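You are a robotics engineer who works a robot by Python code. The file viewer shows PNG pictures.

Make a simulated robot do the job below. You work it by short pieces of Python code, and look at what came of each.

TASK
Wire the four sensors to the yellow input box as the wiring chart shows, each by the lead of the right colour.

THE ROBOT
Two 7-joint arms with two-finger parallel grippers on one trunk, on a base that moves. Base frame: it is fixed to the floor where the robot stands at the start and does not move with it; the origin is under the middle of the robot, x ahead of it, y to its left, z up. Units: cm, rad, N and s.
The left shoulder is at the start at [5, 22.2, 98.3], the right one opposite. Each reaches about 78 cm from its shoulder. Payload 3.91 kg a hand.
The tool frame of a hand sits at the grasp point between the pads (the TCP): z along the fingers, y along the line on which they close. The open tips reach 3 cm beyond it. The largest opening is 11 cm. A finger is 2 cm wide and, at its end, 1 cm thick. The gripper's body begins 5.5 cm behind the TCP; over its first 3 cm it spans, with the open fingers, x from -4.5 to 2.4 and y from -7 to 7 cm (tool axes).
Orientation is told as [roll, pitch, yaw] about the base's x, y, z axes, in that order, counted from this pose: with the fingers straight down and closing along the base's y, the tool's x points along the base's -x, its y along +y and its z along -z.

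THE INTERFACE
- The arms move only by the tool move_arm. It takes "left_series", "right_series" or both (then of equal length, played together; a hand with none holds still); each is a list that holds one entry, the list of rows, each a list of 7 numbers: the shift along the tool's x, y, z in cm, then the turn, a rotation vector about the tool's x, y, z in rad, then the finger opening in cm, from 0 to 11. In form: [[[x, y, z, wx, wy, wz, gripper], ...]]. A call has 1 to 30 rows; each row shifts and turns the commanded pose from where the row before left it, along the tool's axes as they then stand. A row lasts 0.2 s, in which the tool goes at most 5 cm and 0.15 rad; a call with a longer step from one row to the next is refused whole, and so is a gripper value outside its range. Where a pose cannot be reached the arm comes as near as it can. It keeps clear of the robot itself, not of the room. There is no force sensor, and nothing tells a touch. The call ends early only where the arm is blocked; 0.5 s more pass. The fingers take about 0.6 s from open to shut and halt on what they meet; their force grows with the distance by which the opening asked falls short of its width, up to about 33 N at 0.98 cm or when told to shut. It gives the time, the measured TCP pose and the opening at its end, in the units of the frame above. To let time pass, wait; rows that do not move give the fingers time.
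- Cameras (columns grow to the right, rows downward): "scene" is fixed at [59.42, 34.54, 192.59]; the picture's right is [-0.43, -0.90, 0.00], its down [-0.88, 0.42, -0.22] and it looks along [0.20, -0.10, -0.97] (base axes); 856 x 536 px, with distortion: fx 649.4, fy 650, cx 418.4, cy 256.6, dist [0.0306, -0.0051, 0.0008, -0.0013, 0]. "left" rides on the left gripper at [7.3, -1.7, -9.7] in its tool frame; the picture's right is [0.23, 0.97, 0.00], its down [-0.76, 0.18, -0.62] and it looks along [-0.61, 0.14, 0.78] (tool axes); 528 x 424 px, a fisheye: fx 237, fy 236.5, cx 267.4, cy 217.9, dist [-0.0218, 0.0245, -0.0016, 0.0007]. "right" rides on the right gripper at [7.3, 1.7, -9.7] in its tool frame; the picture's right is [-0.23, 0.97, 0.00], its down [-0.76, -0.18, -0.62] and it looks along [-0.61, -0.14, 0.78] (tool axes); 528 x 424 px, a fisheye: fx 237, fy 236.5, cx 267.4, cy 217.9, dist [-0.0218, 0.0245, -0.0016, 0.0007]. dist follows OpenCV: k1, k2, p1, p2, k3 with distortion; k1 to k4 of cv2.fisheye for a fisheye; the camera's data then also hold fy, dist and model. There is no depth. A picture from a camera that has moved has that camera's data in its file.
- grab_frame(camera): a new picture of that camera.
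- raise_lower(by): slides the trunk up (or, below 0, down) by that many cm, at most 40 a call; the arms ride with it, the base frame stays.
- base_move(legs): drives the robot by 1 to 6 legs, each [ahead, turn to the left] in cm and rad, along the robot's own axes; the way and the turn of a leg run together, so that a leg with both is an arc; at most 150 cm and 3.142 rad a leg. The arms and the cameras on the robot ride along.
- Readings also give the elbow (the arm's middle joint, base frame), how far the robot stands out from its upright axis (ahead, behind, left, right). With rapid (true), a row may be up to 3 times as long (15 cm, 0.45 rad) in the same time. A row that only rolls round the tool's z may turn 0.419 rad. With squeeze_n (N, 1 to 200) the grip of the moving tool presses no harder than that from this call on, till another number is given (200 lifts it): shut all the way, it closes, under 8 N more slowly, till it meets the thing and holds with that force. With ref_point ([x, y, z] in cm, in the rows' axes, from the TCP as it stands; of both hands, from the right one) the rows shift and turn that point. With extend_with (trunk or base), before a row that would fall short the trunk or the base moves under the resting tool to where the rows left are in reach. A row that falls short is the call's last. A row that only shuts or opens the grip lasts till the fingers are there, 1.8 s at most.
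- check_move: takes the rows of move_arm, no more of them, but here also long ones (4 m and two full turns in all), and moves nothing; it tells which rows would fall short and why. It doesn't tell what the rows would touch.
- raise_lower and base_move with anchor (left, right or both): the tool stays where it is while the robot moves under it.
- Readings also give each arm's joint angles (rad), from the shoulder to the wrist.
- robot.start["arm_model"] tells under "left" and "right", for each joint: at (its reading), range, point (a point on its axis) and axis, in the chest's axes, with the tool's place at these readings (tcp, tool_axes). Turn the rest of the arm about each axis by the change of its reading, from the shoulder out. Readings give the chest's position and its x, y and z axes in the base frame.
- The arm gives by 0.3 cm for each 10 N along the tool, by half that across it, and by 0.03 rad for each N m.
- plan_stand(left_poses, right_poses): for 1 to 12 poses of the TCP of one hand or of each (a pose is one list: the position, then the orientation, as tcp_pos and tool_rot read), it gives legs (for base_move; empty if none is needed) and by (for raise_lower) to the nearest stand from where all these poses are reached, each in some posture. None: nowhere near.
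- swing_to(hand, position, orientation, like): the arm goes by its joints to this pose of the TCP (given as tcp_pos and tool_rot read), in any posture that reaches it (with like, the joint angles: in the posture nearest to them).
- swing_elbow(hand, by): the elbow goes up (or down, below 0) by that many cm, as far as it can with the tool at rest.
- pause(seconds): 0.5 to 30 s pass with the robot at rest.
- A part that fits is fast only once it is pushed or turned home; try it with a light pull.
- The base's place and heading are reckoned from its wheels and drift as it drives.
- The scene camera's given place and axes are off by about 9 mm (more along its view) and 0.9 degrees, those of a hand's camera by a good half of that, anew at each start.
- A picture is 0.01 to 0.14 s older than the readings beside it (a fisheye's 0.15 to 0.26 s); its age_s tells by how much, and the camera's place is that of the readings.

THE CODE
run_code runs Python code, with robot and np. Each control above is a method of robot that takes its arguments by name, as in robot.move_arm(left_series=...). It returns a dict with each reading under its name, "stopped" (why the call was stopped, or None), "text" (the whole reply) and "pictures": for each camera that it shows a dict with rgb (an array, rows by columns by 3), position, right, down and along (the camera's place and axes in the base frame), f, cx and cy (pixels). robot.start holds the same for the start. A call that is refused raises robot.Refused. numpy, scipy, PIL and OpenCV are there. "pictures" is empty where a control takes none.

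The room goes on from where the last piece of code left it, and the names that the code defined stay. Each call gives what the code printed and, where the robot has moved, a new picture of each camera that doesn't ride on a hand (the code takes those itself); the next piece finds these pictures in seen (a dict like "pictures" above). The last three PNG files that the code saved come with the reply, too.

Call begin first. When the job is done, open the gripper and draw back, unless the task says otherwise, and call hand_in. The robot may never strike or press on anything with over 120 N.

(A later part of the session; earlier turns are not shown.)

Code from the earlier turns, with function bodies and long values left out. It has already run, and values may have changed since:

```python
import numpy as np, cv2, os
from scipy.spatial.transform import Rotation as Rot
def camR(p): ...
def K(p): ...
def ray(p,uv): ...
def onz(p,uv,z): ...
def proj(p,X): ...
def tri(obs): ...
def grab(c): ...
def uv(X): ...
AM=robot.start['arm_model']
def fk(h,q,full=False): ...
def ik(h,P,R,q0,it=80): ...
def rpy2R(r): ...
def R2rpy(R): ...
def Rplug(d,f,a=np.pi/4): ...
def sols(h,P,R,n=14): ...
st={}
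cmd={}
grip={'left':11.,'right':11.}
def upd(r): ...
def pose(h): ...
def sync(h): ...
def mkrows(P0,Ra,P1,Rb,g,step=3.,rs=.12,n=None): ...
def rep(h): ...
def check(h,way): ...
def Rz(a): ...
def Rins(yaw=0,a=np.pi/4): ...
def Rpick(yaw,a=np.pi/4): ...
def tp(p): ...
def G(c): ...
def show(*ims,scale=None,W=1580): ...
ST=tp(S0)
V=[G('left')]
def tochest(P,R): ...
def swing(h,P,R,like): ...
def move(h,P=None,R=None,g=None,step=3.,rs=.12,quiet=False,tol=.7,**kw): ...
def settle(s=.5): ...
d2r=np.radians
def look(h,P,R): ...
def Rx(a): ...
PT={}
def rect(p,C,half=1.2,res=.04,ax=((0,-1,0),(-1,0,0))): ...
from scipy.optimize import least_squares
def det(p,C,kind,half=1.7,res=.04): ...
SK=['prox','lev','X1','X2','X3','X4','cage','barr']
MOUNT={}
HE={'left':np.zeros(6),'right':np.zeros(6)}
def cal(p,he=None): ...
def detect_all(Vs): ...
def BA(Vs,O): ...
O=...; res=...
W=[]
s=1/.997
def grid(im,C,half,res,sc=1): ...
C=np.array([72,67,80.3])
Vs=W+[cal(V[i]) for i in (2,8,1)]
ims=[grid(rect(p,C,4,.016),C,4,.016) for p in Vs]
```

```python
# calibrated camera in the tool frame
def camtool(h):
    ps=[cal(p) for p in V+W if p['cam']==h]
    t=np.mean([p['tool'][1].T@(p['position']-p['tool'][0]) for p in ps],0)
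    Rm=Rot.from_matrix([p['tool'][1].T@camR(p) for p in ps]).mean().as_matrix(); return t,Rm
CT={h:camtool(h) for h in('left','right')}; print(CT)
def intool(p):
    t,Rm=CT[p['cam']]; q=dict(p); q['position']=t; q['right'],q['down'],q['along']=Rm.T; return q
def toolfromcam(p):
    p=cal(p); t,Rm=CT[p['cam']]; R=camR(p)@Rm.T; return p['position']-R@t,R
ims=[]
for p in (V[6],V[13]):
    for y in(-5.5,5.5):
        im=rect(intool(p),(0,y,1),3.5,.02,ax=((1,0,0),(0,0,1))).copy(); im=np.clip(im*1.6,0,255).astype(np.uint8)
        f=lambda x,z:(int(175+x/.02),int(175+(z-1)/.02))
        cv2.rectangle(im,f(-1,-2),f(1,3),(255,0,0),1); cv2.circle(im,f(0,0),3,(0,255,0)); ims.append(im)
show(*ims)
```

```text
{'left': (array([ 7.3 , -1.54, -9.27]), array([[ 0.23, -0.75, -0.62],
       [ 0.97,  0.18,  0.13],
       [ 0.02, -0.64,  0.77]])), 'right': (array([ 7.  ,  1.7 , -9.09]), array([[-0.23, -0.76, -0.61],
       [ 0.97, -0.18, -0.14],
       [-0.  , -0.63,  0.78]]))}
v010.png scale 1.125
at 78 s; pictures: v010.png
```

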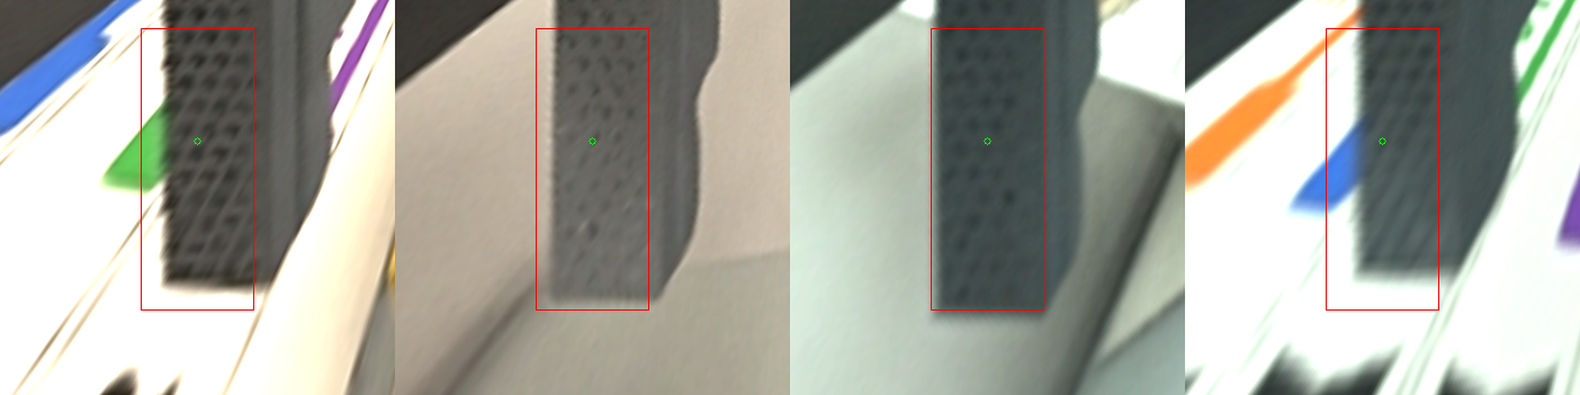

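```python
FV={'left':[],'right':[]}
move('left',(60,72,108),Rins(0,d2r(85)),quiet=True); move('right',(60,22,108),Rins(0,d2r(85)),quiet=True)
for g in (11,8,5,2,0):
    for h in FV:
        move(h,g=g,quiet=True)
    settle(.6)
    for h in FV:
        p=G(h); p['g']=st[h+'_grip_width']; FV[h].append(p); print(h,p['g'])
for h in FV:
    ims=[]
    for sgn in(-1,1):
        row=[]
        for p in FV[h]:
            q=intool(p); c=proj(q,(0,sgn*p['g']/2,2.5)); x0,y0=int(c[0])-30,int(c[1])-30
            im=cv2.resize(np.clip(p['rgb'][y0:y0+60,x0:x0+60]*1.5,0,255).astype(np.uint8),None,fx=5,fy=5,interpolation=cv2.INTER_CUBIC)
            for x in(-1,1):
                u=(proj(q,(x,sgn*p['g']/2,3))-(x0,y0)+.5)*5-.5; cv2.circle(im,(int(u[0]),int(u[1])),2,(255,0,0),-1)
            cv2.putText(im,f'{x0},{y0}',(3,12),0,.45,(255,255,0),1); row.append(im)
        ims.append(np.hstack(row))
    show(np.vstack(ims),scale=1)
```

```text
left 10.99
right 11.01
left 8.0
right 7.99
left 5.01
right 5.01
left 1.98
right 1.99
left 0.01
right 0.01
v011.png scale 1
v012.png scale 1
at 90 s; pictures: scene, v011.png, v012.png
```

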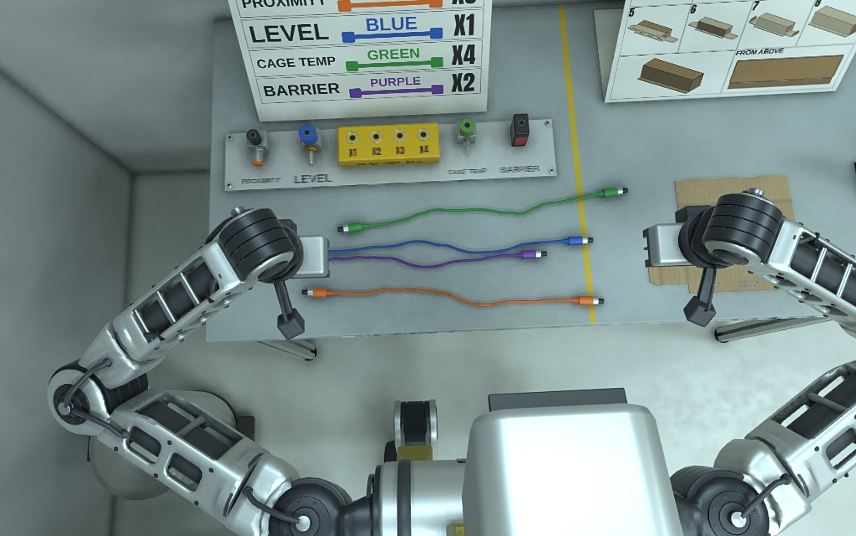

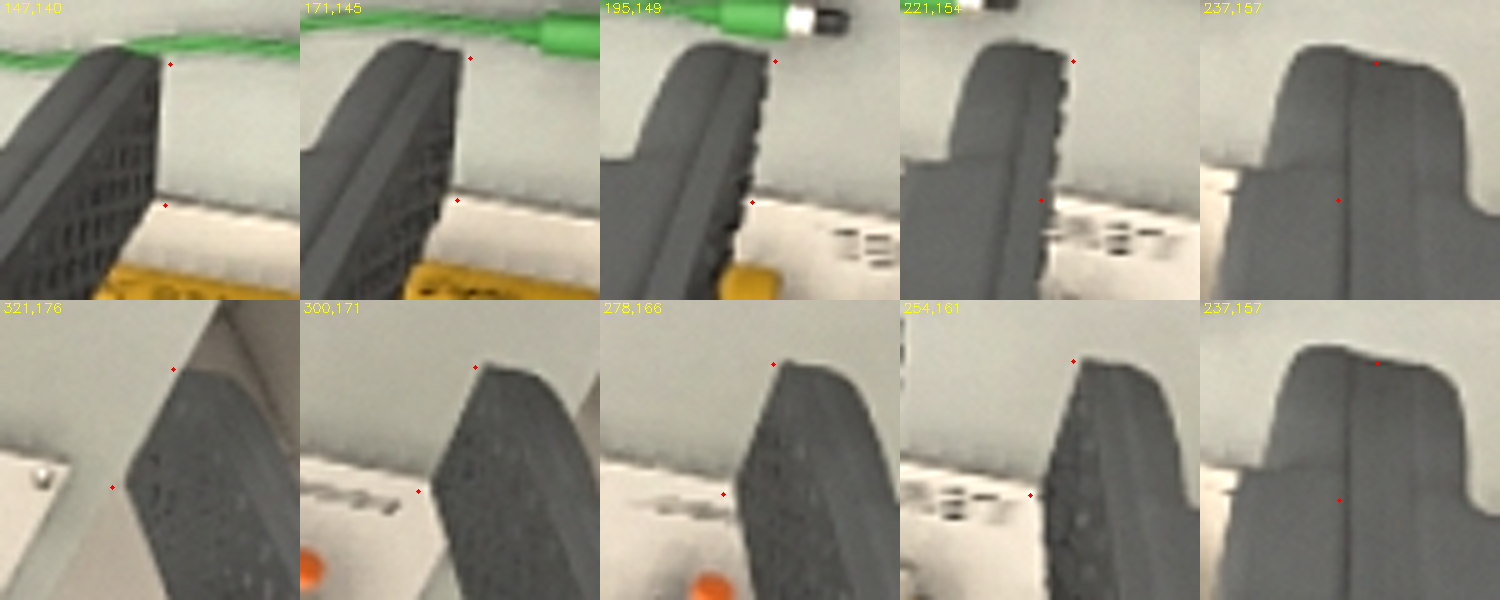

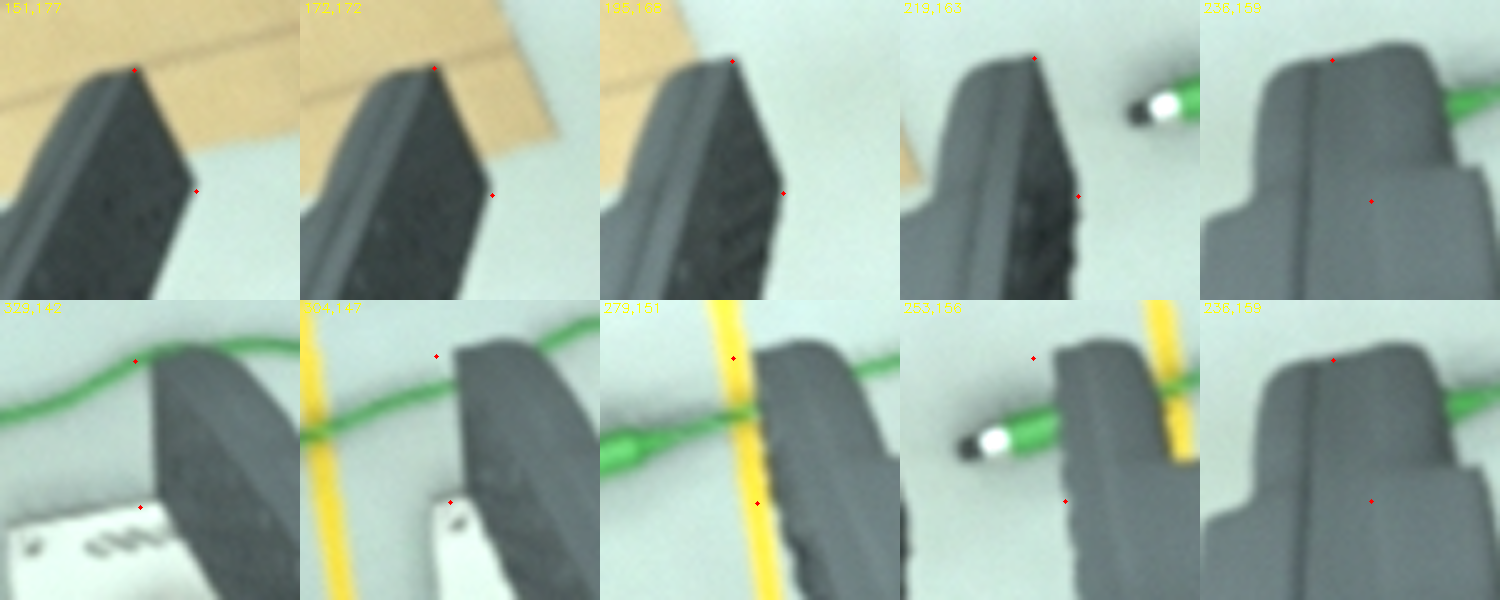

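```python
CT['right']=(CT['right'][0]+np.array([0,-.1,0]),CT['right'][1])
for h in FV: move(h,g=3.6,quiet=True)
DN,FN=3.6,2.18
def tcp_for(N,R,dn=DN,fn=FN):
    d=R@np.array([1,0,1])/2**.5; f=R@np.array([-1,0,1])/2**.5
    return np.array(N,float)-dn*d-fn*f
# scene camera: refit its pose to the measured sockets
SP={'prox':(252.6,134.4),'lev':(307,132.3),'X1':(352.3,137.5),'X2':(376,136.3),'X3':(399.4,135.2),'X4':(423,134.2),'cage':(466.8,125),'barr':(521,122.3)}
pts=[(PT[k],SP[k]) for k in SP]+[((72.55,68.25,81.0),(345.5,228.7)),((61.23,74.93,80.9),(310,292)),((68.42,75.8,80.9),(304.5,252))]
ST['cam']='scene'; HE['scene']=np.zeros(6)
f=lambda x:np.r_[np.ravel([proj(cal(ST,x),X)-u for X,u in pts]),x[:3]/1.5*.4,x[3:]/.015*.4]
sol=least_squares(f,np.zeros(6)); HE['scene']=sol.x; print(sol.x,f(sol.x))
SC=cal(ST)
PL={}
for n,(a,b) in dict(grL=((338,229),(362,226.6)),grR=((628,190.4),(603.5,193)),blL=((296.5,252.5),(321,251.8)),blR=((593,240),(568,240.7)),puL=((249,268),(274,266.5)),puR=((546.5,253.7),(522,254.5)),orL=((302,292),(326.5,292.6)),orR=((604,301),(579,300.3))).items():
    A,B=onz(SC,a,80.5),onz(SC,b,80.5); d=(A-B)/np.linalg.norm(A-B); PL[n]=(A-1.15*d,np.arctan2(d[1],d[0])); print(n,PL[n],np.linalg.norm(A-B))
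def feas(h,P,R):
    s=sols(h,*tochest(P,R),n=10); s=[x for x in s if x[1][5]<0] or s
    print('  ',h,[ (round(float(x[0]),2),np.round(x[1],1)) for x in s[:2]])
for n,(N,yw) in PL.items():
    print(n)
    for h in('left','right'): feas(h,tcp_for(N,Rpick(yw)),Rpick(yw))
```

```text
[-0.66 -0.65  0.46 -0.01 -0.01  0.  ] [-0.59  0.62 -0.27  0.24  0.05  0.1   0.04  0.16  0.28  0.15  0.3   0.07  0.21  0.09 -0.2   0.02  1.17 -1.4  -0.68  0.03 -0.28 -0.11 -0.18 -0.17  0.12 -0.18
 -0.22  0.13]
grL (array([72.52, 68.71, 80.5 ]), np.float64(1.6310600194694898)) 4.28811628548334
grR (array([77.28, 18.8 , 80.5 ]), np.float64(-1.5050951266647865)) 4.424223334082841
blL (array([68.45, 76.08, 80.5 ]), np.float64(1.5570397101063571)) 4.322012487657361
blR (array([68.5 , 25.95, 80.5 ]), np.float64(-1.5848869083810002)) 4.4058773929639194
puL (array([66.06, 84.4 , 80.5 ]), np.float64(1.5888991001612336)) 4.375760572501414
puR (array([66.37, 34.34, 80.5 ]), np.float64(-1.5799344776327557)) 4.31197540682972
orL (array([61.29, 75.13, 80.5 ]), np.float64(1.50278444927332)) 4.2714938734601775
orR (array([57.66, 25.14, 80.5 ]), np.float64(-1.64007219168509)) 4.297955585909424
grL
   left [(0.21, array([ 1.4,  0.2, -2. ,  1.2,  1.2, -1.8, -0.5])), (0.09, array([ 1.3,  0.2, -1.8,  1.2,  1. , -1.9, -0.5]))]
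   right [(0.12, array([ 0.9, -0.3, -0.8,  0.8,  1.1, -1.1,  2.1])), (0.05, array([ 0.8, -0.4, -0.6,  0.8,  0.9, -1.2,  2. ]))]
grR
   left []
   right [(0.39, array([ 1.5,  0.2, -2.2,  1.1,  1.3, -1.6, -0.6])), (0.39, array([ 1.5,  0.2, -2.1,  1.1,  1.2, -1.6, -0.7]))]
blL
   left [(0.14, array([ 0.3, -0.3, -0. ,  1.6, -1.1, -1.8, -1.8])), (0.09, array([ 0.3, -0.1, -0.1,  1.6, -0.9, -1.9, -1.7]))]
   right [(0.05, array([ 0.9, -0.4, -1.2,  0.7,  1.3, -0.9,  2.4])), (0.05, array([ 0.9, -0.4, -1.2,  0.7,  1.2, -0.9,  2.4]))]
blR
   left [(0.44, array([ 0.9,  0. , -1.2,  1.2,  1.3, -0.9,  2.5])), (0.05, array([ 1.7, -0.2, -2.5,  1.2, -2.6, -0.3,  1.3]))]
   right [(0.07, array([ 1.3,  0.2, -1.8,  1.4, -2. ,  1.9,  2.8])), (0.07, array([ 1.3,  0.2, -1.8,  1.4, -2. ,  1.9,  2.8]))]
puL
   left [(0.1, array([ 1.1,  0.8, -1.6,  1.7,  0.8, -1.9, -0.6])), (0.07, array([ 0.3,  0.1, -0.1,  1.7, -0.7, -1.9, -1.8]))]
   right []
puR
   left [(0.59, array([ 0.6,  0.2, -0.9,  1.5,  1.1, -1.2,  2.4])), (0.24, array([ 0.4, -0.2, -0.4,  1.5,  0.7, -1.5,  2.1]))]
   right [(0.12, array([ 1.4, -0. , -2. ,  1.2,  1.4, -1.9, -0.2])), (0.11, array([ 1.4, -0. , -2. ,  1.2,  1.3, -1.9, -0.2]))]
orL
   left [(0.17, array([ 1.4,  0.6, -2.1,  1.9,  1.1, -1.8, -0.2])), (0.13, array([ 0.1, -0.2, -0.2,  1.9, -1.1, -1.9, -1.9]))]
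   right [(0.1, array([ 0.9, -0.2, -1.4,  1.2,  1. , -0.8,  2.9])), (0.09, array([ 0.5, -0.3, -0.9,  1.2,  0.7, -1.1,  2.6]))]
orR
   left [(0.37, array([ 0.5, -0. , -1. ,  1.6,  0.8, -1.2,  2.5])), (0.22, array([ 1.7, -0.1, -2.3,  1.6,  0.5, -0. , -1.9]))]
   right [(0.31, array([ 1.6,  0.2, -2.2,  1.8,  1.5, -1.7,  0.1])), (0.07, array([ 1.4,  0.3, -2. ,  1.8,  1.3, -1.9,  0.1]))]
at 91 s; pictures: scene
```

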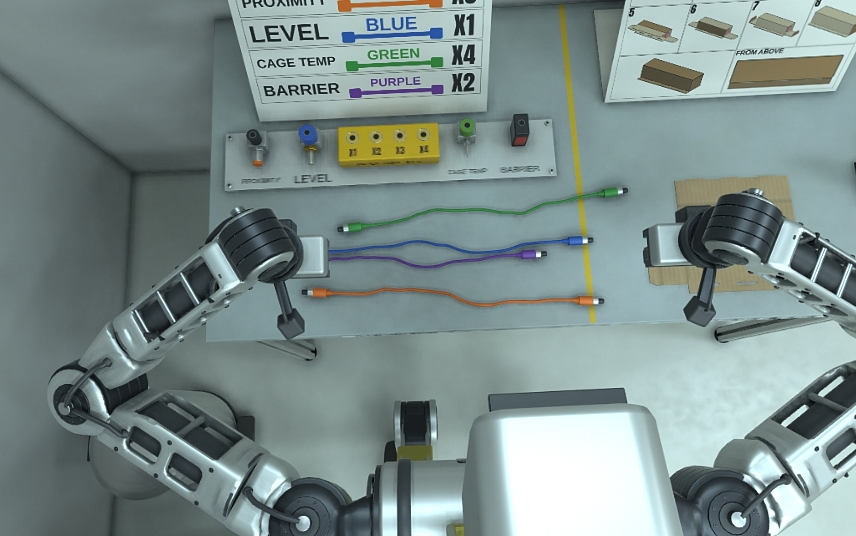

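```python
def bestq(h,P,R,dz=0,q7=None):
    Pc,Rc=tochest(np.array(P)-(0,0,dz),R); rg=np.array(AM[h]['range']); best=(-1,None,None)
    for q3 in np.linspace(-2.3,-.4,7):
      for s7 in ((0,2) if q7 is None else (q7,)):
        q,e=ik(h,Pc,Rc,[.45-q3*.45,.4,q3,1.4,1,-1.3,s7],40)
        if e<2e-3 and q[5]<0:
            m=np.minimum(q-rg[:,0],rg[:,1]-q).min()
            if m>best[0]: best=(m,q,fk(h,q,True)[2][3])
    return best
for dz in(-5,0,5,9):
    print('dz',dz)
    s=''
    for n,h in [('grL','left'),('blL','left'),('puL','left'),('orL','left'),('grR','right'),('puR','right'),('blR','left'),('orR','left')]:
        N,yw=PL[n]; b=bestq(h,tcp_for(N,Rpick(yw)),Rpick(yw),dz); s+=f' {n}/{h[0]} {b[0]:.2f}'
    print(s); s=''
    for n,h,yw in [('prox','left',0),('X1','left',0),('X3','left',-.2),('X4','left',-.3),('X4','right',.5),('cage','right',.3),('barr','right',0)]:
        b=bestq(h,tcp_for(PT[n],Rins(yw)),Rins(yw),dz); s+=f' {n}/{h[0]} {b[0]:.2f}'
    print(s)
```

```text
dz -5
 grL/l 0.28 blL/l 0.32 puL/l 0.26 orL/l 0.28 grR/r 0.37 puR/r 0.25 blR/l 0.45 orR/l 0.36
 prox/l 1.08 X1/l 0.94 X3/l 0.98 X4/l 0.92 X4/r 0.50 cage/r 0.67 barr/r 0.82
dz 0
 grL/l 0.34 blL/l 0.30 puL/l 0.35 orL/l 0.24 grR/r 0.38 puR/r 0.26 blR/l 0.47 orR/l 0.40
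 prox/l 1.14 X1/l 1.00 X3/l 0.97 X4/l 0.89 X4/r 0.47 cage/r 0.65 barr/r 0.80
dz 5
 grL/l 0.34 blL/l 0.38 puL/l 0.39 orL/l 0.31 grR/r 0.45 puR/r 0.27 blR/l 0.42 orR/l 0.44
 prox/l 1.23 X1/l 1.06 X3/l 0.93 X4/l 0.85 X4/r 0.43 cage/r 0.62 barr/r 0.77
dz 9
 grL/l 0.41 blL/l 0.40 puL/l 0.42 orL/l 0.35 grR/r 0.49 puR/r 0.25 blR/l 0.36 orR/l 0.46
 prox/l 1.16 X1/l 1.01 X3/l 0.89 X4/l 0.81 X4/r 0.37 cage/r 0.58 barr/r 0.73
at 91 s; pictures: none, as the robot has not moved
```

```python
upd(robot.raise_lower(by=5)); settle()
for h in FV: sync(h); rep(h)
N,yw=PL['grR']; R=Rpick(yw); P=tcp_for(N,R)
check('right',[((70,26,104),Rins(-.8,d2r(75))),(P+(0,0,12),R),(P+(0,0,4),R),(P,R)])
print(bestq('right',P+(0,0,12),R),bestq('right',P,R))
```

```text
left P [ 60.09  72.01 113.08] err [0. 0. 0.] rot err [0. 0. 0.] g 3.62 q [ 1.4   1.08 -0.92  2.14  1.7  -2.    1.04] elb [ 44.64  93.9  118.82] chest 120.23 
right P [ 59.82  22.04 113.07] err [0. 0. 0.] rot err [0. 0. 0.] g 3.6 q [ 1.53  1.05 -1.08  2.15  1.73 -1.93  1.11] elb [ 45.27  -1.24 120.33] chest 120.23 
every row is in reach
(np.float64(0.3480826412028373), array([ 1.66,  0.25, -2.19,  1.22,  1.37, -1.66, -0.66]), array([ 34.22, -28.01,   1.55])) (np.float64(0.4588514951239857), array([ 1.33,  0.16, -2.1 ,  0.91,  1.16, -1.55, -0.69]), array([ 33.52, -25.23,  -8.2 ]))
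at 93 s; pictures: scene
```

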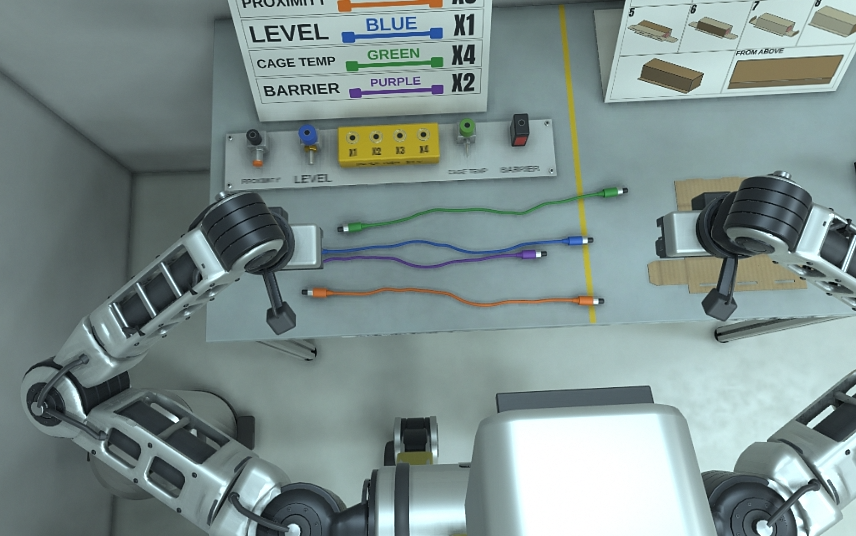

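```python
move('left',(64,80,108),Rins(0,d2r(60)))
check('right',[((72,26,102),Rins(.8,d2r(100))),(P+(0,0,10),R),(P+(0,0,4),R),(P,R)])
move('right',(72,26,102),Rins(.8,d2r(100)))
move('right',P+(0,0,10),R); settle(); A1=cal(G('right'))
move('right',P+(0,0,4),R); settle(); A2=cal(G('right'))
show(A1['rgb'],A2['rgb'])
```

```text
left P [ 63.97  80.07 107.84] err [-0.03  0.07 -0.16] rot err [-3.  7. -6.] g 3.62 q [ 1.22  1.53 -1.03  2.27  1.34 -1.34  0.75] elb [ 32.16  97.84 119.68] chest 119.62 
every row is in reach
right P [ 71.8   25.91 101.68] err [-0.2  -0.09 -0.32] rot err [-5.  9.  2.] g 3.6 q [ 1.52  0.63 -1.49  1.51  1.54 -1.81  0.07] elb [ 54.23   7.74 119.02] chest 119.95 
right P [76.81 22.13 92.43] err [-0.23 -0.27 -0.25] rot err [-1.  1. -3.] g 3.6 q [ 1.52  0.3  -2.    1.21  1.18 -1.75 -0.68] elb [ 57.93  16.84 117.74] chest 119.93 
right P [77.14 22.35 86.69] err [ 0.1  -0.05  0.01] rot err [-2.  1. -3.] g 3.6 q [ 1.4   0.24 -2.02  1.06  1.13 -1.66 -0.68] elb [ 58.02  18.35 113.93] chest 119.93 
v013.png scale 1.496
at 100 s; pictures: scene, v013.png
```

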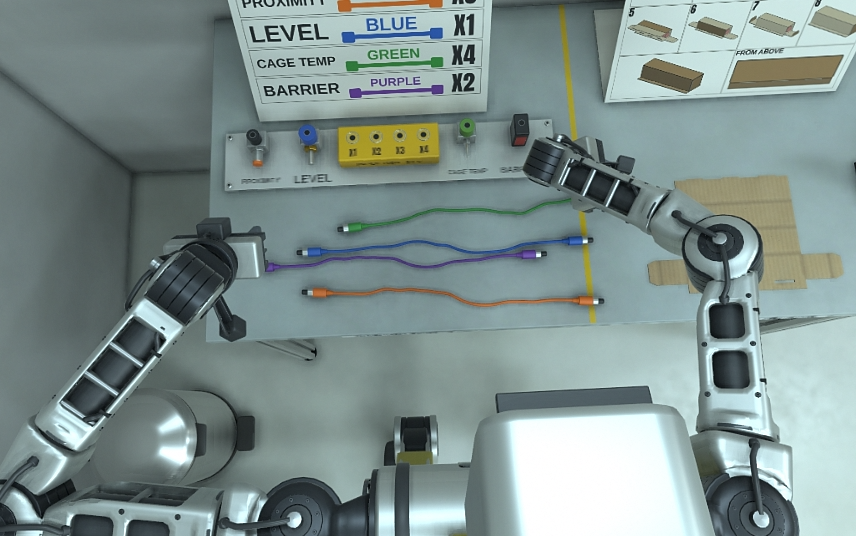

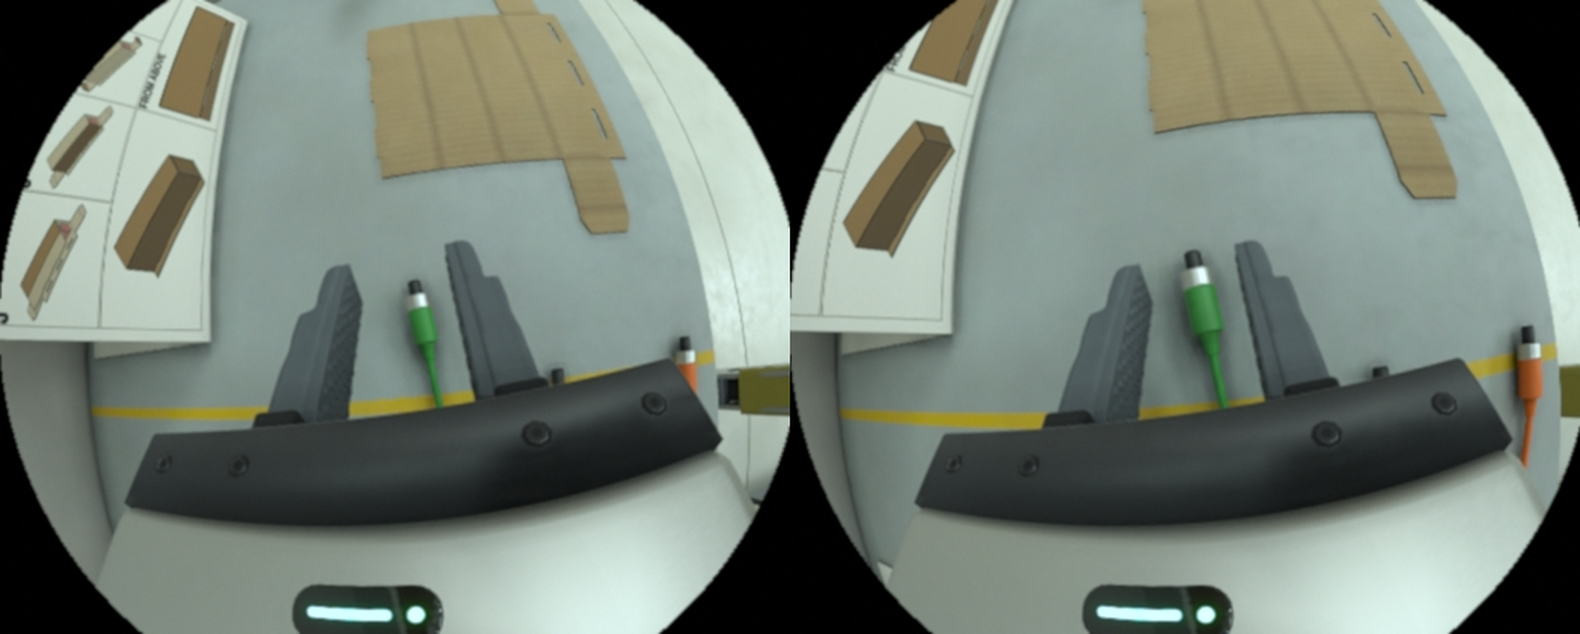

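```python
from scipy.ndimage import map_coordinates, gaussian_filter
DIM=dict(rt=.45,lt=1.15,rn=.77,ln=.9,rb=.8,lb=3.2)
def unit(v): v=np.array(v,float); return v/np.linalg.norm(v)
def edges(p,N,d,D=None,parts='tnbr'):
    D=D or DIM; N=np.array(N,float); d=unit(d); w=p['position']-N; sc=w@d; wp=w-sc*d; L=np.linalg.norm(wp); e1=wp/L; e2=np.cross(d,e1)
    X=[];Nn=[];tag=[]
    def sil(r,ss,t):
        c=r/L; s_=np.sqrt(1-c*c)
        for sg in(-1,1):
            for s in ss: n=c*e1+sg*s_*e2; X.append(N+s*d+r*n); Nn.append(n); tag.append(t)
    def ring(r,s,angs,t):
        for a in angs: X.append(N+s*d+r*(np.cos(a)*e1+np.sin(a)*e2)); Nn.append(d); tag.append(t)
    if 't' in parts:
        sil(D['rt'],np.linspace(.35,.9,5),'t')
        ring(D['rt']*.85,D['lt'],np.linspace(-.7,.7,4)+(np.pi if sc>D['lt'] else 0),'te')
    if 'n' in parts: sil(D['rn'],np.linspace(-.7,-.2,3),'n')
    if 'b' in parts: sil(D['rb'],np.linspace(-D['lb']+.2,-D['ln']-.15,10),'b')
    if 'r' in parts: ring(D['rb'],-D['ln'],np.linspace(-.7,.7,7),'r')
    return np.array(X),np.array(Nn),tag
def find_edges(p,N,d,rng_=3.,parts='tnbr',mask=None,D=None):
    X,Nn,tag=edges(p,N,d,D,parts); u=proj(p,X); u2=proj(p,X+.05*Nn)
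    d_=unit(d); ut=proj(p,X+.05*d_)-u; n=u2-u
    for i,t in enumerate(tag):
        if t in'tnb': tt=ut[i]/np.linalg.norm(ut[i]); nn=np.array([-tt[1],tt[0]]); n[i]=nn*np.sign(nn@n[i])
    n/=np.linalg.norm(n,axis=1)[:,None]
    im=gaussian_filter(p['rgb'].astype(float),(.6,.6,0)); ts=np.arange(-rng_,rng_+.01,.1); out=[]
    for i in range(len(X)):
        xy=u[i]+ts[:,None]*n[i]
        pr_=np.stack([map_coordinates(im[...,c],[xy[:,1],xy[:,0]],order=1) for c in range(3)],1)
        pr_=gaussian_filter(pr_,(4,0),mode='nearest')
        if tag[i] in('b','r'):
            ch=(pr_.max(1)-pr_.min(1)); g=-np.gradient(ch)
        elif tag[i] in('t','te'): g=np.gradient(pr_.mean(1))
        else: g=np.linalg.norm(np.gradient(pr_,axis=0),axis=1)
        j=g.argmax()
        if 2<j<len(ts)-3 and g[j]>.25 and (mask is None or mask(xy[j],tag[i])): out.append((i,xy[j],n[i]))
    return out
def fitplug(views,param,x0,prior=None,parts='tbr',rngs=(5,3,2),D=None,masks=None):
    x=np.array(x0,float); xs=np.array(x0,float)
    pp=[parts]*len(views) if isinstance(parts,str) else parts
    for rg in rngs:
        E=[find_edges(p,*param(x),rg,pa,None if masks is None else masks[k],D) for k,(p,pa) in enumerate(zip(views,pp))]
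        def f(x):
            r=[]
            for p,e,pa in zip(views,E,pp):
                u=proj(p,edges(p,*param(x),D,pa)[0]); r+=[(u[i]-xy)@n for i,xy,n in e]
            return np.r_[r,[] if prior is None else (x-xs)/np.array(prior)*.5]
        s=least_squares(f,x,loss='soft_l1',f_scale=.4); x=s.x
    print('fit n',[len(e) for e in E],'med',np.median(np.abs(s.fun)).round(2)); fitplug.E=E
    return x
def overlay(p,N,d,half=50,sc=7,E=None,extra=(),center=None,gain=1.2):
    c=proj(p,np.array(N)-1.*unit(d) if center is None else center); x0,y0=int(c[0])-half,int(c[1])-half
    pad=np.pad(p['rgb'],((200,200),(200,200),(0,0)))
    im=cv2.resize(np.clip(pad[y0+200:y0+200+2*half,x0+200:x0+200+2*half]*gain,0,255).astype(np.uint8),None,fx=sc,fy=sc,interpolation=cv2.INTER_CUBIC)
    T=lambda u:tuple(int(round(a)) for a in (np.array(u)-(x0,y0)+.5)*sc-.5)
    for u in proj(p,edges(p,N,d)[0]): cv2.circle(im,T(u),1,(255,0,0),-1)
    for e in (E or []): cv2.circle(im,T(e[1]),1,(0,255,255),-1)
    for X in extra:
        for u in proj(p,X).reshape(-1,2): cv2.circle(im,T(u),1,(255,0,255),-1)
    return im
ZP=80.5
flat=lambda x:(np.array([x[0],x[1],ZP]),np.array([np.cos(x[2]),np.sin(x[2]),0]))
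for A in(A1,A2):
    x=fitplug([A],flat,[N[0],N[1],yw],rngs=(7,4,2.5)); print(x)
    A['ov']=overlay(A,*flat(x),E=fitplug.E[0])
show(A1['ov'],A2['ov'],scale=1)
print(toolfromcam(A2)[0],pose('right')[0],cmd['right'][0])
print(tri([(A1,np.array((383,179))/1.496),(A2,np.array((1155-790,133))/1.496)]))
```

```text
fit n [41] med 0.3
[77.43 19.06 -1.47]
fit n [41] med 0.32
[77.4  19.12 -1.47]
v014.png scale 1
[77.02 22.46 86.54] [77.12 22.28 86.7 ] [77.04 22.39 86.68]
(array([79.05,  9.32, 79.88]), [0.03, 0.03])
at 100 s; pictures: v014.png
```

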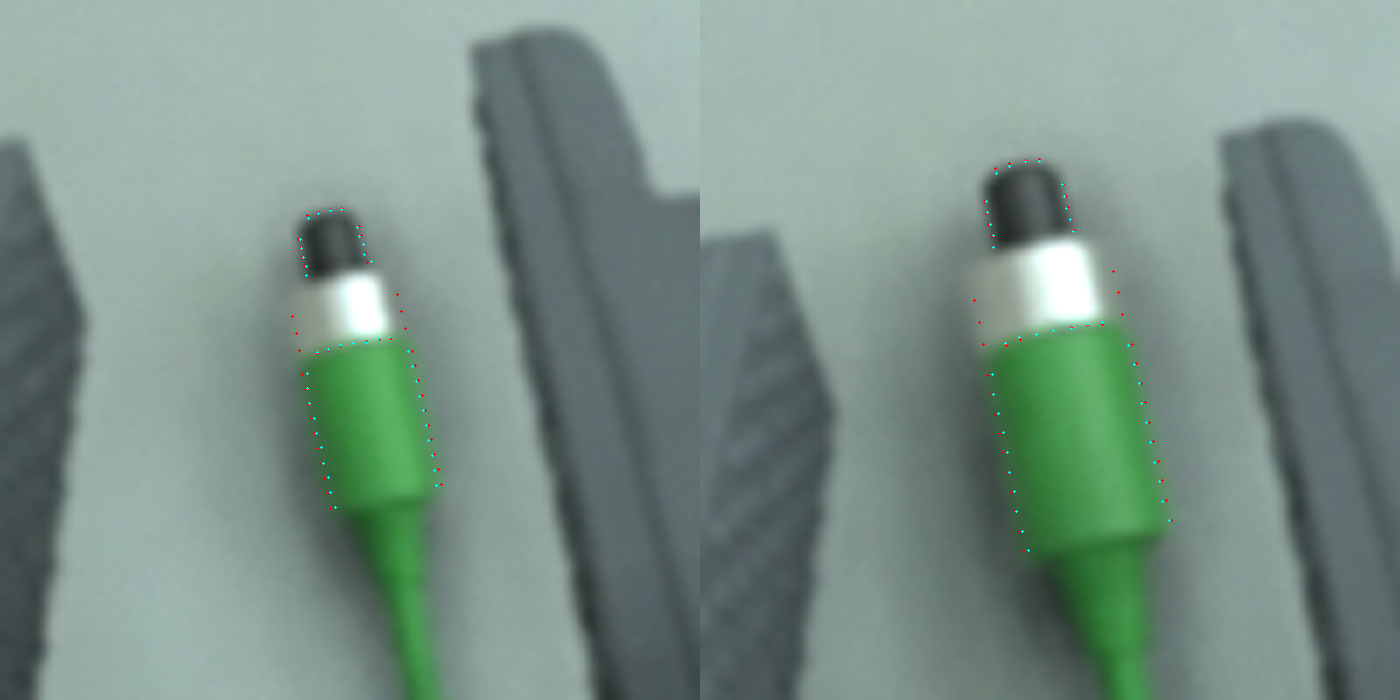

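```python
DIM['rb']=.77; DIM['rn']=.75
def tnow(h):
    p=G(h); return cal(p),toolfromcam(p)
def fine(h,P,R,n=3,tol=.06,first=True,step=1.5):
    if first: move(h,P,R,step=step,quiet=True)
    for i in range(n+1):
        settle(.5); p,(Pm,Rm)=tnow(h); e=P-Pm; er=Rot.from_matrix(R@Rm.T).as_rotvec()
        print('  fine',e,np.round(er*1000),'read',P-pose(h)[0])
        if (np.abs(e).max()<tol and np.linalg.norm(er)<.008) or i==n: break
        move(h,cmd[h][0]+np.clip(e,-.4,.4),Rot.from_rotvec(er).as_matrix()@cmd[h][1],quiet=True)
    return p
N,d=flat(x); R=Rpick(x[2]); P=tcp_for(N,R)
p=fine('right',P+(0,0,1.0),R)
x=fitplug([p],flat,x,rngs=(4,2.5)); print(x)
show(overlay(p,*flat(x),E=fitplug.E[0],half=70,sc=5),p['rgb'],scale=1)
```

```text
fine [-0.05 -0.18  0.01] [ 2. -1.  1.] read [0.13 0.14 0.04]
  fine [0.13 0.19 0.14] [ 2. -1.  1.] read [0.09 0.23 0.09]
  fine [-0.19 -0.05 -0.01] [ 1. -1. -0.] read [-0.13  0.1  -0.06]
  fine [0.19 0.05 0.01] [-6. -1.  1.] read [0.15 0.09 0.  ]
fit n [41] med 0.19
[77.34 19.04 -1.47]
v015.png scale 1
at 104 s; pictures: scene, v015.png
```

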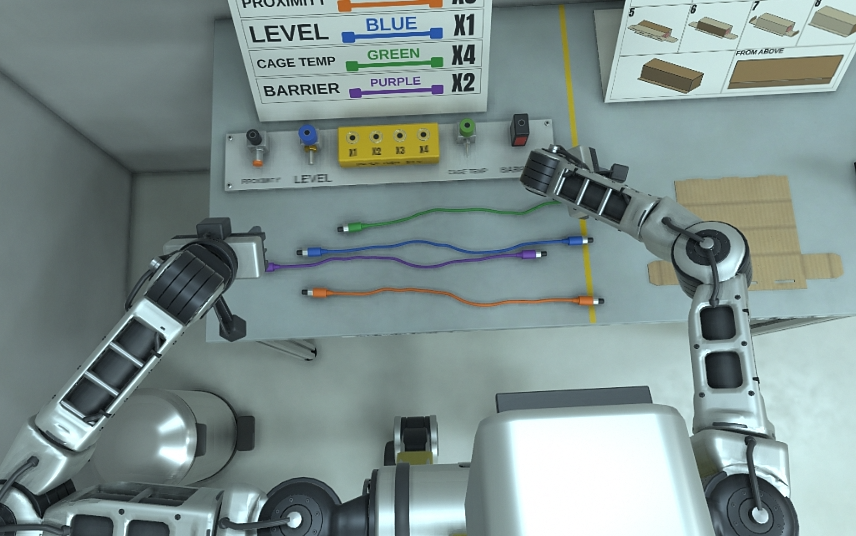

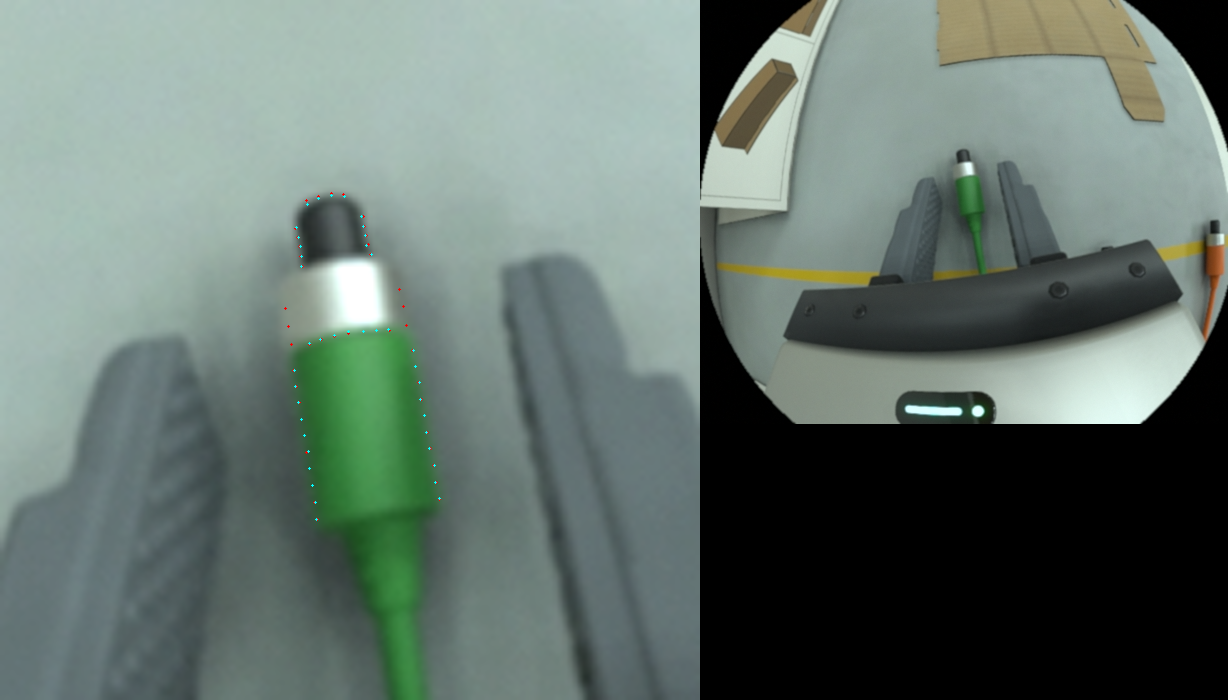

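```python
move('right',cmd['right'][0]+(0,0,1),quiet=True)
def probe(lbl):
    settle(.5); p,(Pm,Rm)=tnow('right'); xx=fitplug([p],flat,x,rngs=(4,2.5))
    print(lbl,'cam-cmd',Pm-cmd['right'][0],'read-cmd',pose('right')[0]-cmd['right'][0],'plug',xx[:2],'chest',st['chest position'],'t',st['t'])
import io,contextlib
probe('up')
for dlt in [(0,0,0),(0,0,0),(.1,0,0),(.1,0,0),(.1,0,0),(-.1,0,0),(-.1,0,0),(-.1,0,0),(0,.1,0),(0,.1,0),(0,-.1,0),(0,-.1,0)]:
    move('right',cmd['right'][0]+dlt,quiet=True); probe(str(dlt))
```

```text
fit n [41] med 0.2
up cam-cmd [-0.05  0.11 -0.08] read-cmd [-0.01 -0.11 -0.14] plug [77.38 19.1 ] chest [40.28, 32.83, 119.93] t 105.3
fit n [41] med 0.2
(0, 0, 0) cam-cmd [-0.06  0.12 -0.1 ] read-cmd [-0.02 -0.1  -0.15] plug [77.39 19.11] chest [40.27, 32.83, 119.93] t 106.0
fit n [41] med 0.18
(0, 0, 0) cam-cmd [-0.06  0.12 -0.09] read-cmd [-0.01 -0.1  -0.15] plug [77.39 19.11] chest [40.27, 32.83, 119.93] t 106.8
fit n [41] med 0.17
(0.1, 0, 0) cam-cmd [ 0.1   0.05 -0.1 ] read-cmd [ 0.13 -0.15  0.12] plug [77.47 19.11] chest [40.27, 32.83, 119.93] t 107.8
fit n [41] med 0.18
(0.1, 0, 0) cam-cmd [-0.01  0.05 -0.1 ] read-cmd [ 0.02 -0.15  0.11] plug [77.47 19.1 ] chest [40.27, 32.83, 119.93] t 108.6
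fit n [41] med 0.23
(0.1, 0, 0) cam-cmd [ 0.07  0.03 -0.11] read-cmd [ 0.02 -0.19 -0.07] plug [77.55 19.08] chest [40.28, 32.83, 119.93] t 109.8
fit n [41] med 0.18
(-0.1, 0, 0) cam-cmd [ 0.17  0.03 -0.1 ] read-cmd [ 0.13 -0.2  -0.06] plug [77.55 19.08] chest [40.27, 32.83, 119.93] t 110.5
fit n [41] med 0.19
(-0.1, 0, 0) cam-cmd [ 0.02  0.09 -0.17] read-cmd [ 0.03 -0.08 -0.  ] plug [77.45 19.25] chest [40.28, 32.83, 119.93] t 111.6
fit n [41] med 0.1
(-0.1, 0, 0) cam-cmd [-0.13 -0.03 -0.12] read-cmd [-0.11 -0.22  0.03] plug [77.34 19.06] chest [40.27, 32.83, 119.93] t 112.7
fit n [41] med 0.16
(0, 0.1, 0) cam-cmd [-0.05 -0.05 -0.19] read-cmd [-0.02 -0.06 -0.05] plug [77.4  19.04] chest [40.28, 32.83, 119.93] t 113.6
fit n [40] med 0.16
(0, 0.1, 0) cam-cmd [-0.16  0.01 -0.15] read-cmd [ 0.05 -0.13 -0.1 ] plug [77.41 19.07] chest [40.27, 32.83, 119.93] t 114.6
fit n [41] med 0.11
(0, -0.1, 0) cam-cmd [-0.18  0.04 -0.16] read-cmd [-0.05 -0.19 -0.05] plug [77.38 19.08] chest [40.27, 32.83, 119.93] t 115.5
fit n [41] med 0.15
(0, -0.1, 0) cam-cmd [-0.13 -0.03 -0.11] read-cmd [-0.1  -0.19  0.01] plug [77.43 19.01] chest [40.27, 32.83, 119.93] t 116.4
at 116 s; pictures: scene
```

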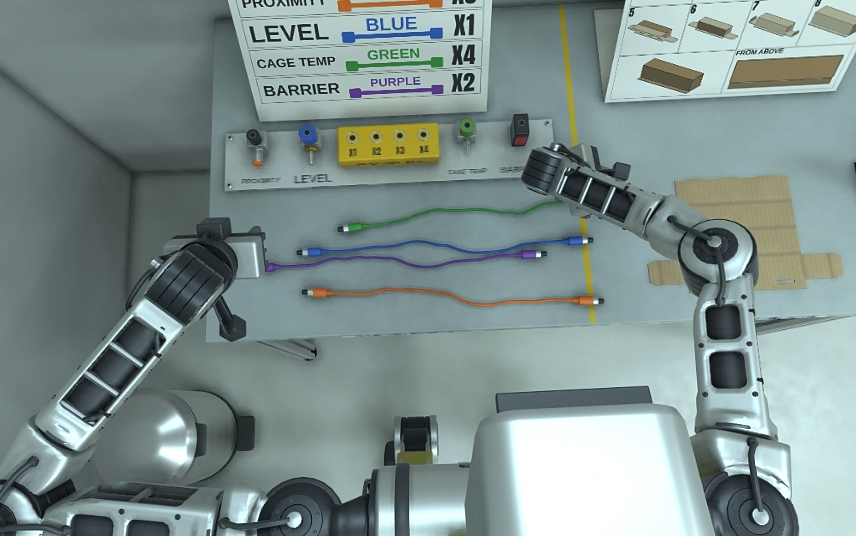

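```python
x=np.array([77.41,19.08,-1.47]); N,d=flat(x); R=Rpick(x[2]); P=tcp_for(N,R)
move('right',P+(0,0,1.),R,step=1.5,quiet=True)
move('right',P+(0,0,.05),R,step=.5); settle(); g0,T0=tnow('right'); print(T0[0]-P)
move('right',g=0); settle(); g1,T1=tnow('right'); rep('right')
move('right',P+(0,0,3),R,step=1.); settle(); g2,T2=tnow('right')
dT=np.array([1,0,1])/2**.5; fT=np.array([-1,0,1])/2**.5; yT=np.array([0,1.,0])
def inhand(x): # dn, y, fn, tilt toward y, tilt toward f
    return x[0]*dT+x[1]*yT+x[2]*fT, unit(dT+x[3]*yT+x[4]*fT)
ims=[]
for g in(g0,g1,g2):
    q=intool(g); xh=fitplug([q],inhand,[DN,0,FN,0,0],prior=[1,1,.05,.2,.02],parts='tbr',rngs=(5,3,2)); print(xh)
    ims.append(overlay(q,*inhand(xh),E=fitplug.E[0],half=52,sc=5))
show(*ims,scale=1)
```

```text
right P [76.78 22.59 82.8 ] err [-0.27 -0.07  0.07] rot err [-4.  1.  3.] g 3.59 q [ 1.31  0.2  -2.02  0.98  1.07 -1.59 -0.7 ] elb [ 57.29  19.62 111.36] chest 119.94 
[-0.19  0.19 -0.02]
right P [76.87 22.68 82.7 ] err [-0.18  0.02 -0.03] rot err [-6. -1.  2.] g 1.48 q [ 1.31  0.2  -2.02  0.98  1.06 -1.59 -0.69] elb [ 57.29  19.62 111.36] chest 119.93 
right P [76.87 22.68 82.7 ] err [-0.18  0.02 -0.03] rot err [-6. -1.  2.] g 1.48 q [ 1.31  0.2  -2.02  0.98  1.06 -1.59 -0.69] elb [ 57.29  19.62 111.36] chest 119.93 
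right P [76.91 22.63 85.44] err [-0.13 -0.03 -0.24] rot err [-4.  1.  2.] g 1.48 q [ 1.38  0.23 -2.03  1.06  1.1  -1.63 -0.68] elb [ 57.66  18.61 113.4 ] chest 119.91 
fit n [40] med 0.09
[ 3.7  -0.19  2.2  -0.01  0.04]
fit n [40] med 0.3
[ 4.12 -0.09  2.97  0.04 -0.04]
fit n [41] med 0.29
[ 4.18 -0.1   3.09  0.04 -0.06]
v016.png scale 1
at 121 s; pictures: scene, v016.png
```

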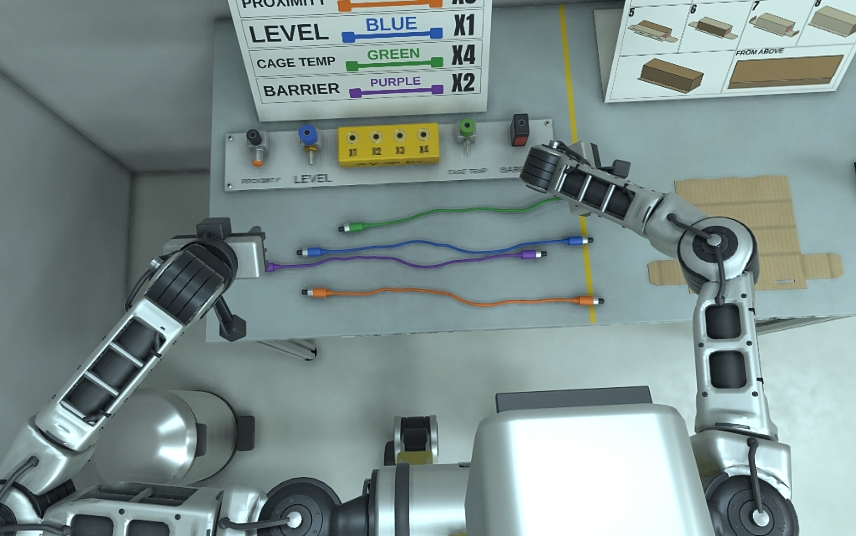

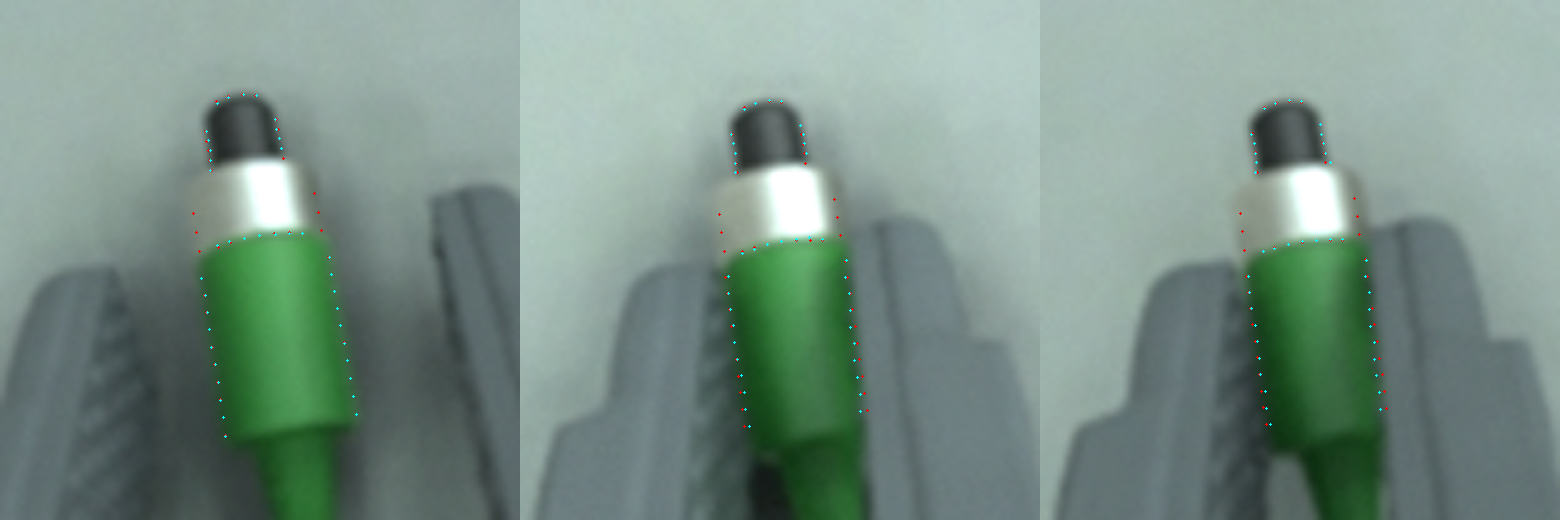

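```python
def path(h,way,step=2.5,rs=.11,do=True,chk=True,tol=.8):
    P0,Ra=cmd[h]; rows=[]
    if chk:
        rr=[];Pa,Rr=P0,Ra
        for P,R in way: rr+=mkrows(Pa,Rr,np.array(P,float),R,grip[h],12,.4); Pa,Rr=np.array(P,float),R
        c=robot.check_move(**{h+'_series':[rr]})
        if 'every row is in reach' not in c['text']: print(c['text']); raise RuntimeError('check')
    if not do: print('ok'); return
    for P,R in way:
        rows+=mkrows(P0,Ra,np.array(P,float),R,grip[h],step,rs); P0,Ra=np.array(P,float),R
    for i in range(0,len(rows),30):
        r=upd(robot.move_arm(**{h+'_series':[rows[i:i+30]]}))
        if r['stopped']: cmd[h]=(P0,Ra); rep(h); sync(h); raise RuntimeError('STOPPED '+str(r['stopped']))
    cmd[h]=(P0,Ra); rep(h)
    if np.linalg.norm(pose(h)[0]-P0)>tol: sync(h); raise RuntimeError('SHORT')
def wp(N,yaw,a): R=Rins(yaw,d2r(a)); return (tcp_for(N,R),R)
path('right',[wp((77,23,90),1.6,125),wp((78,30,95),1.2,95),wp((80,38,96),.7,65),wp((82,44,94),.3,45)])
settle(); a=G('left'); b=G('right'); show(a['rgb'],b['rgb'])
```

```text
right P [79.93 43.4  97.56] err [ 0.01  0.05 -0.04] rot err [1. 3. 3.] g 1.48 q [ 1.31  0.44 -1.52  1.68  0.64 -1.11  1.11] elb [ 55.69  12.92 112.39] chest 119.46 
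v017.png scale 1.496
at 126 s; pictures: scene, v017.png
```

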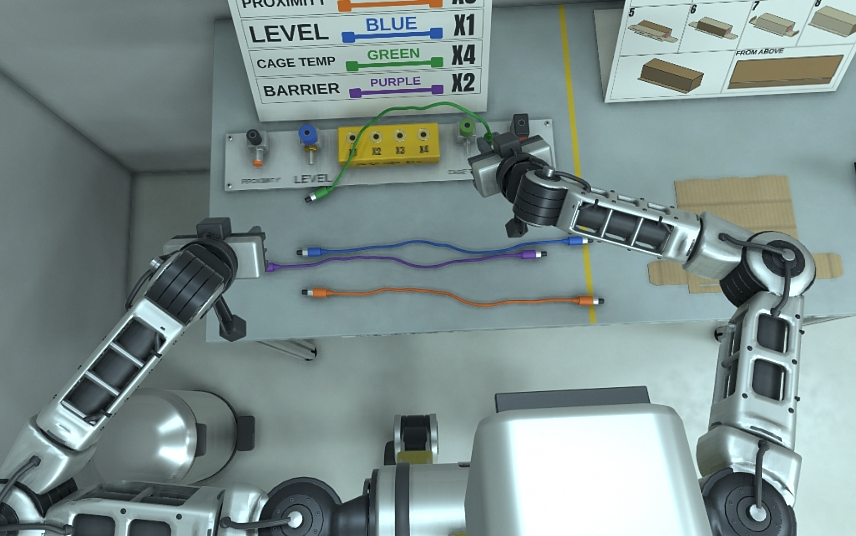

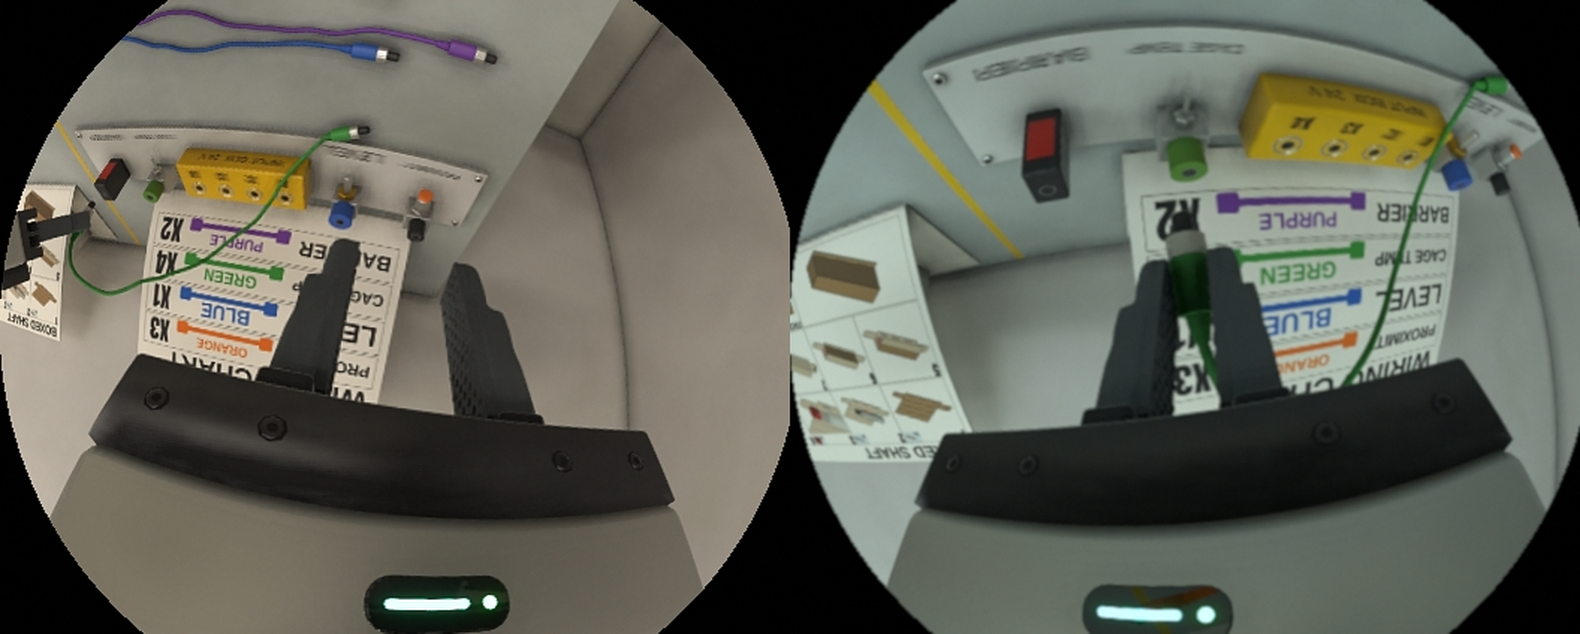

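```python
S=PT['cage']
path('right',[wp(S+(0,0,5),.3,45),wp(S+(0,0,2.2),.3,45)])
path('left',[((68,70,103),Rins(-.5,d2r(62))),((72,61,97),Rins(-.8,d2r(62)))])
settle(); a=cal(G('left')); b=cal(G('right')); show(a['rgb'],b['rgb'])
```

```text
right P [86.65 45.87 92.15] err [ 0.14  0.21 -0.12] rot err [1. 3. 3.] g 1.48 q [ 1.25  0.23 -1.54  1.22  0.66 -0.88  0.98] elb [ 56.97  18.73 110.51] chest 119.69 
left P [72.09 60.91 97.14] err [ 0.09 -0.09  0.14] rot err [-1.  4.  3.] g 3.62 q [ 1.13  0.88 -1.21  1.91  1.23 -1.19  0.18] elb [ 48.22  90.1  111.61] chest 119.67 
v018.png scale 1.496
at 131 s; pictures: scene, v018.png
```

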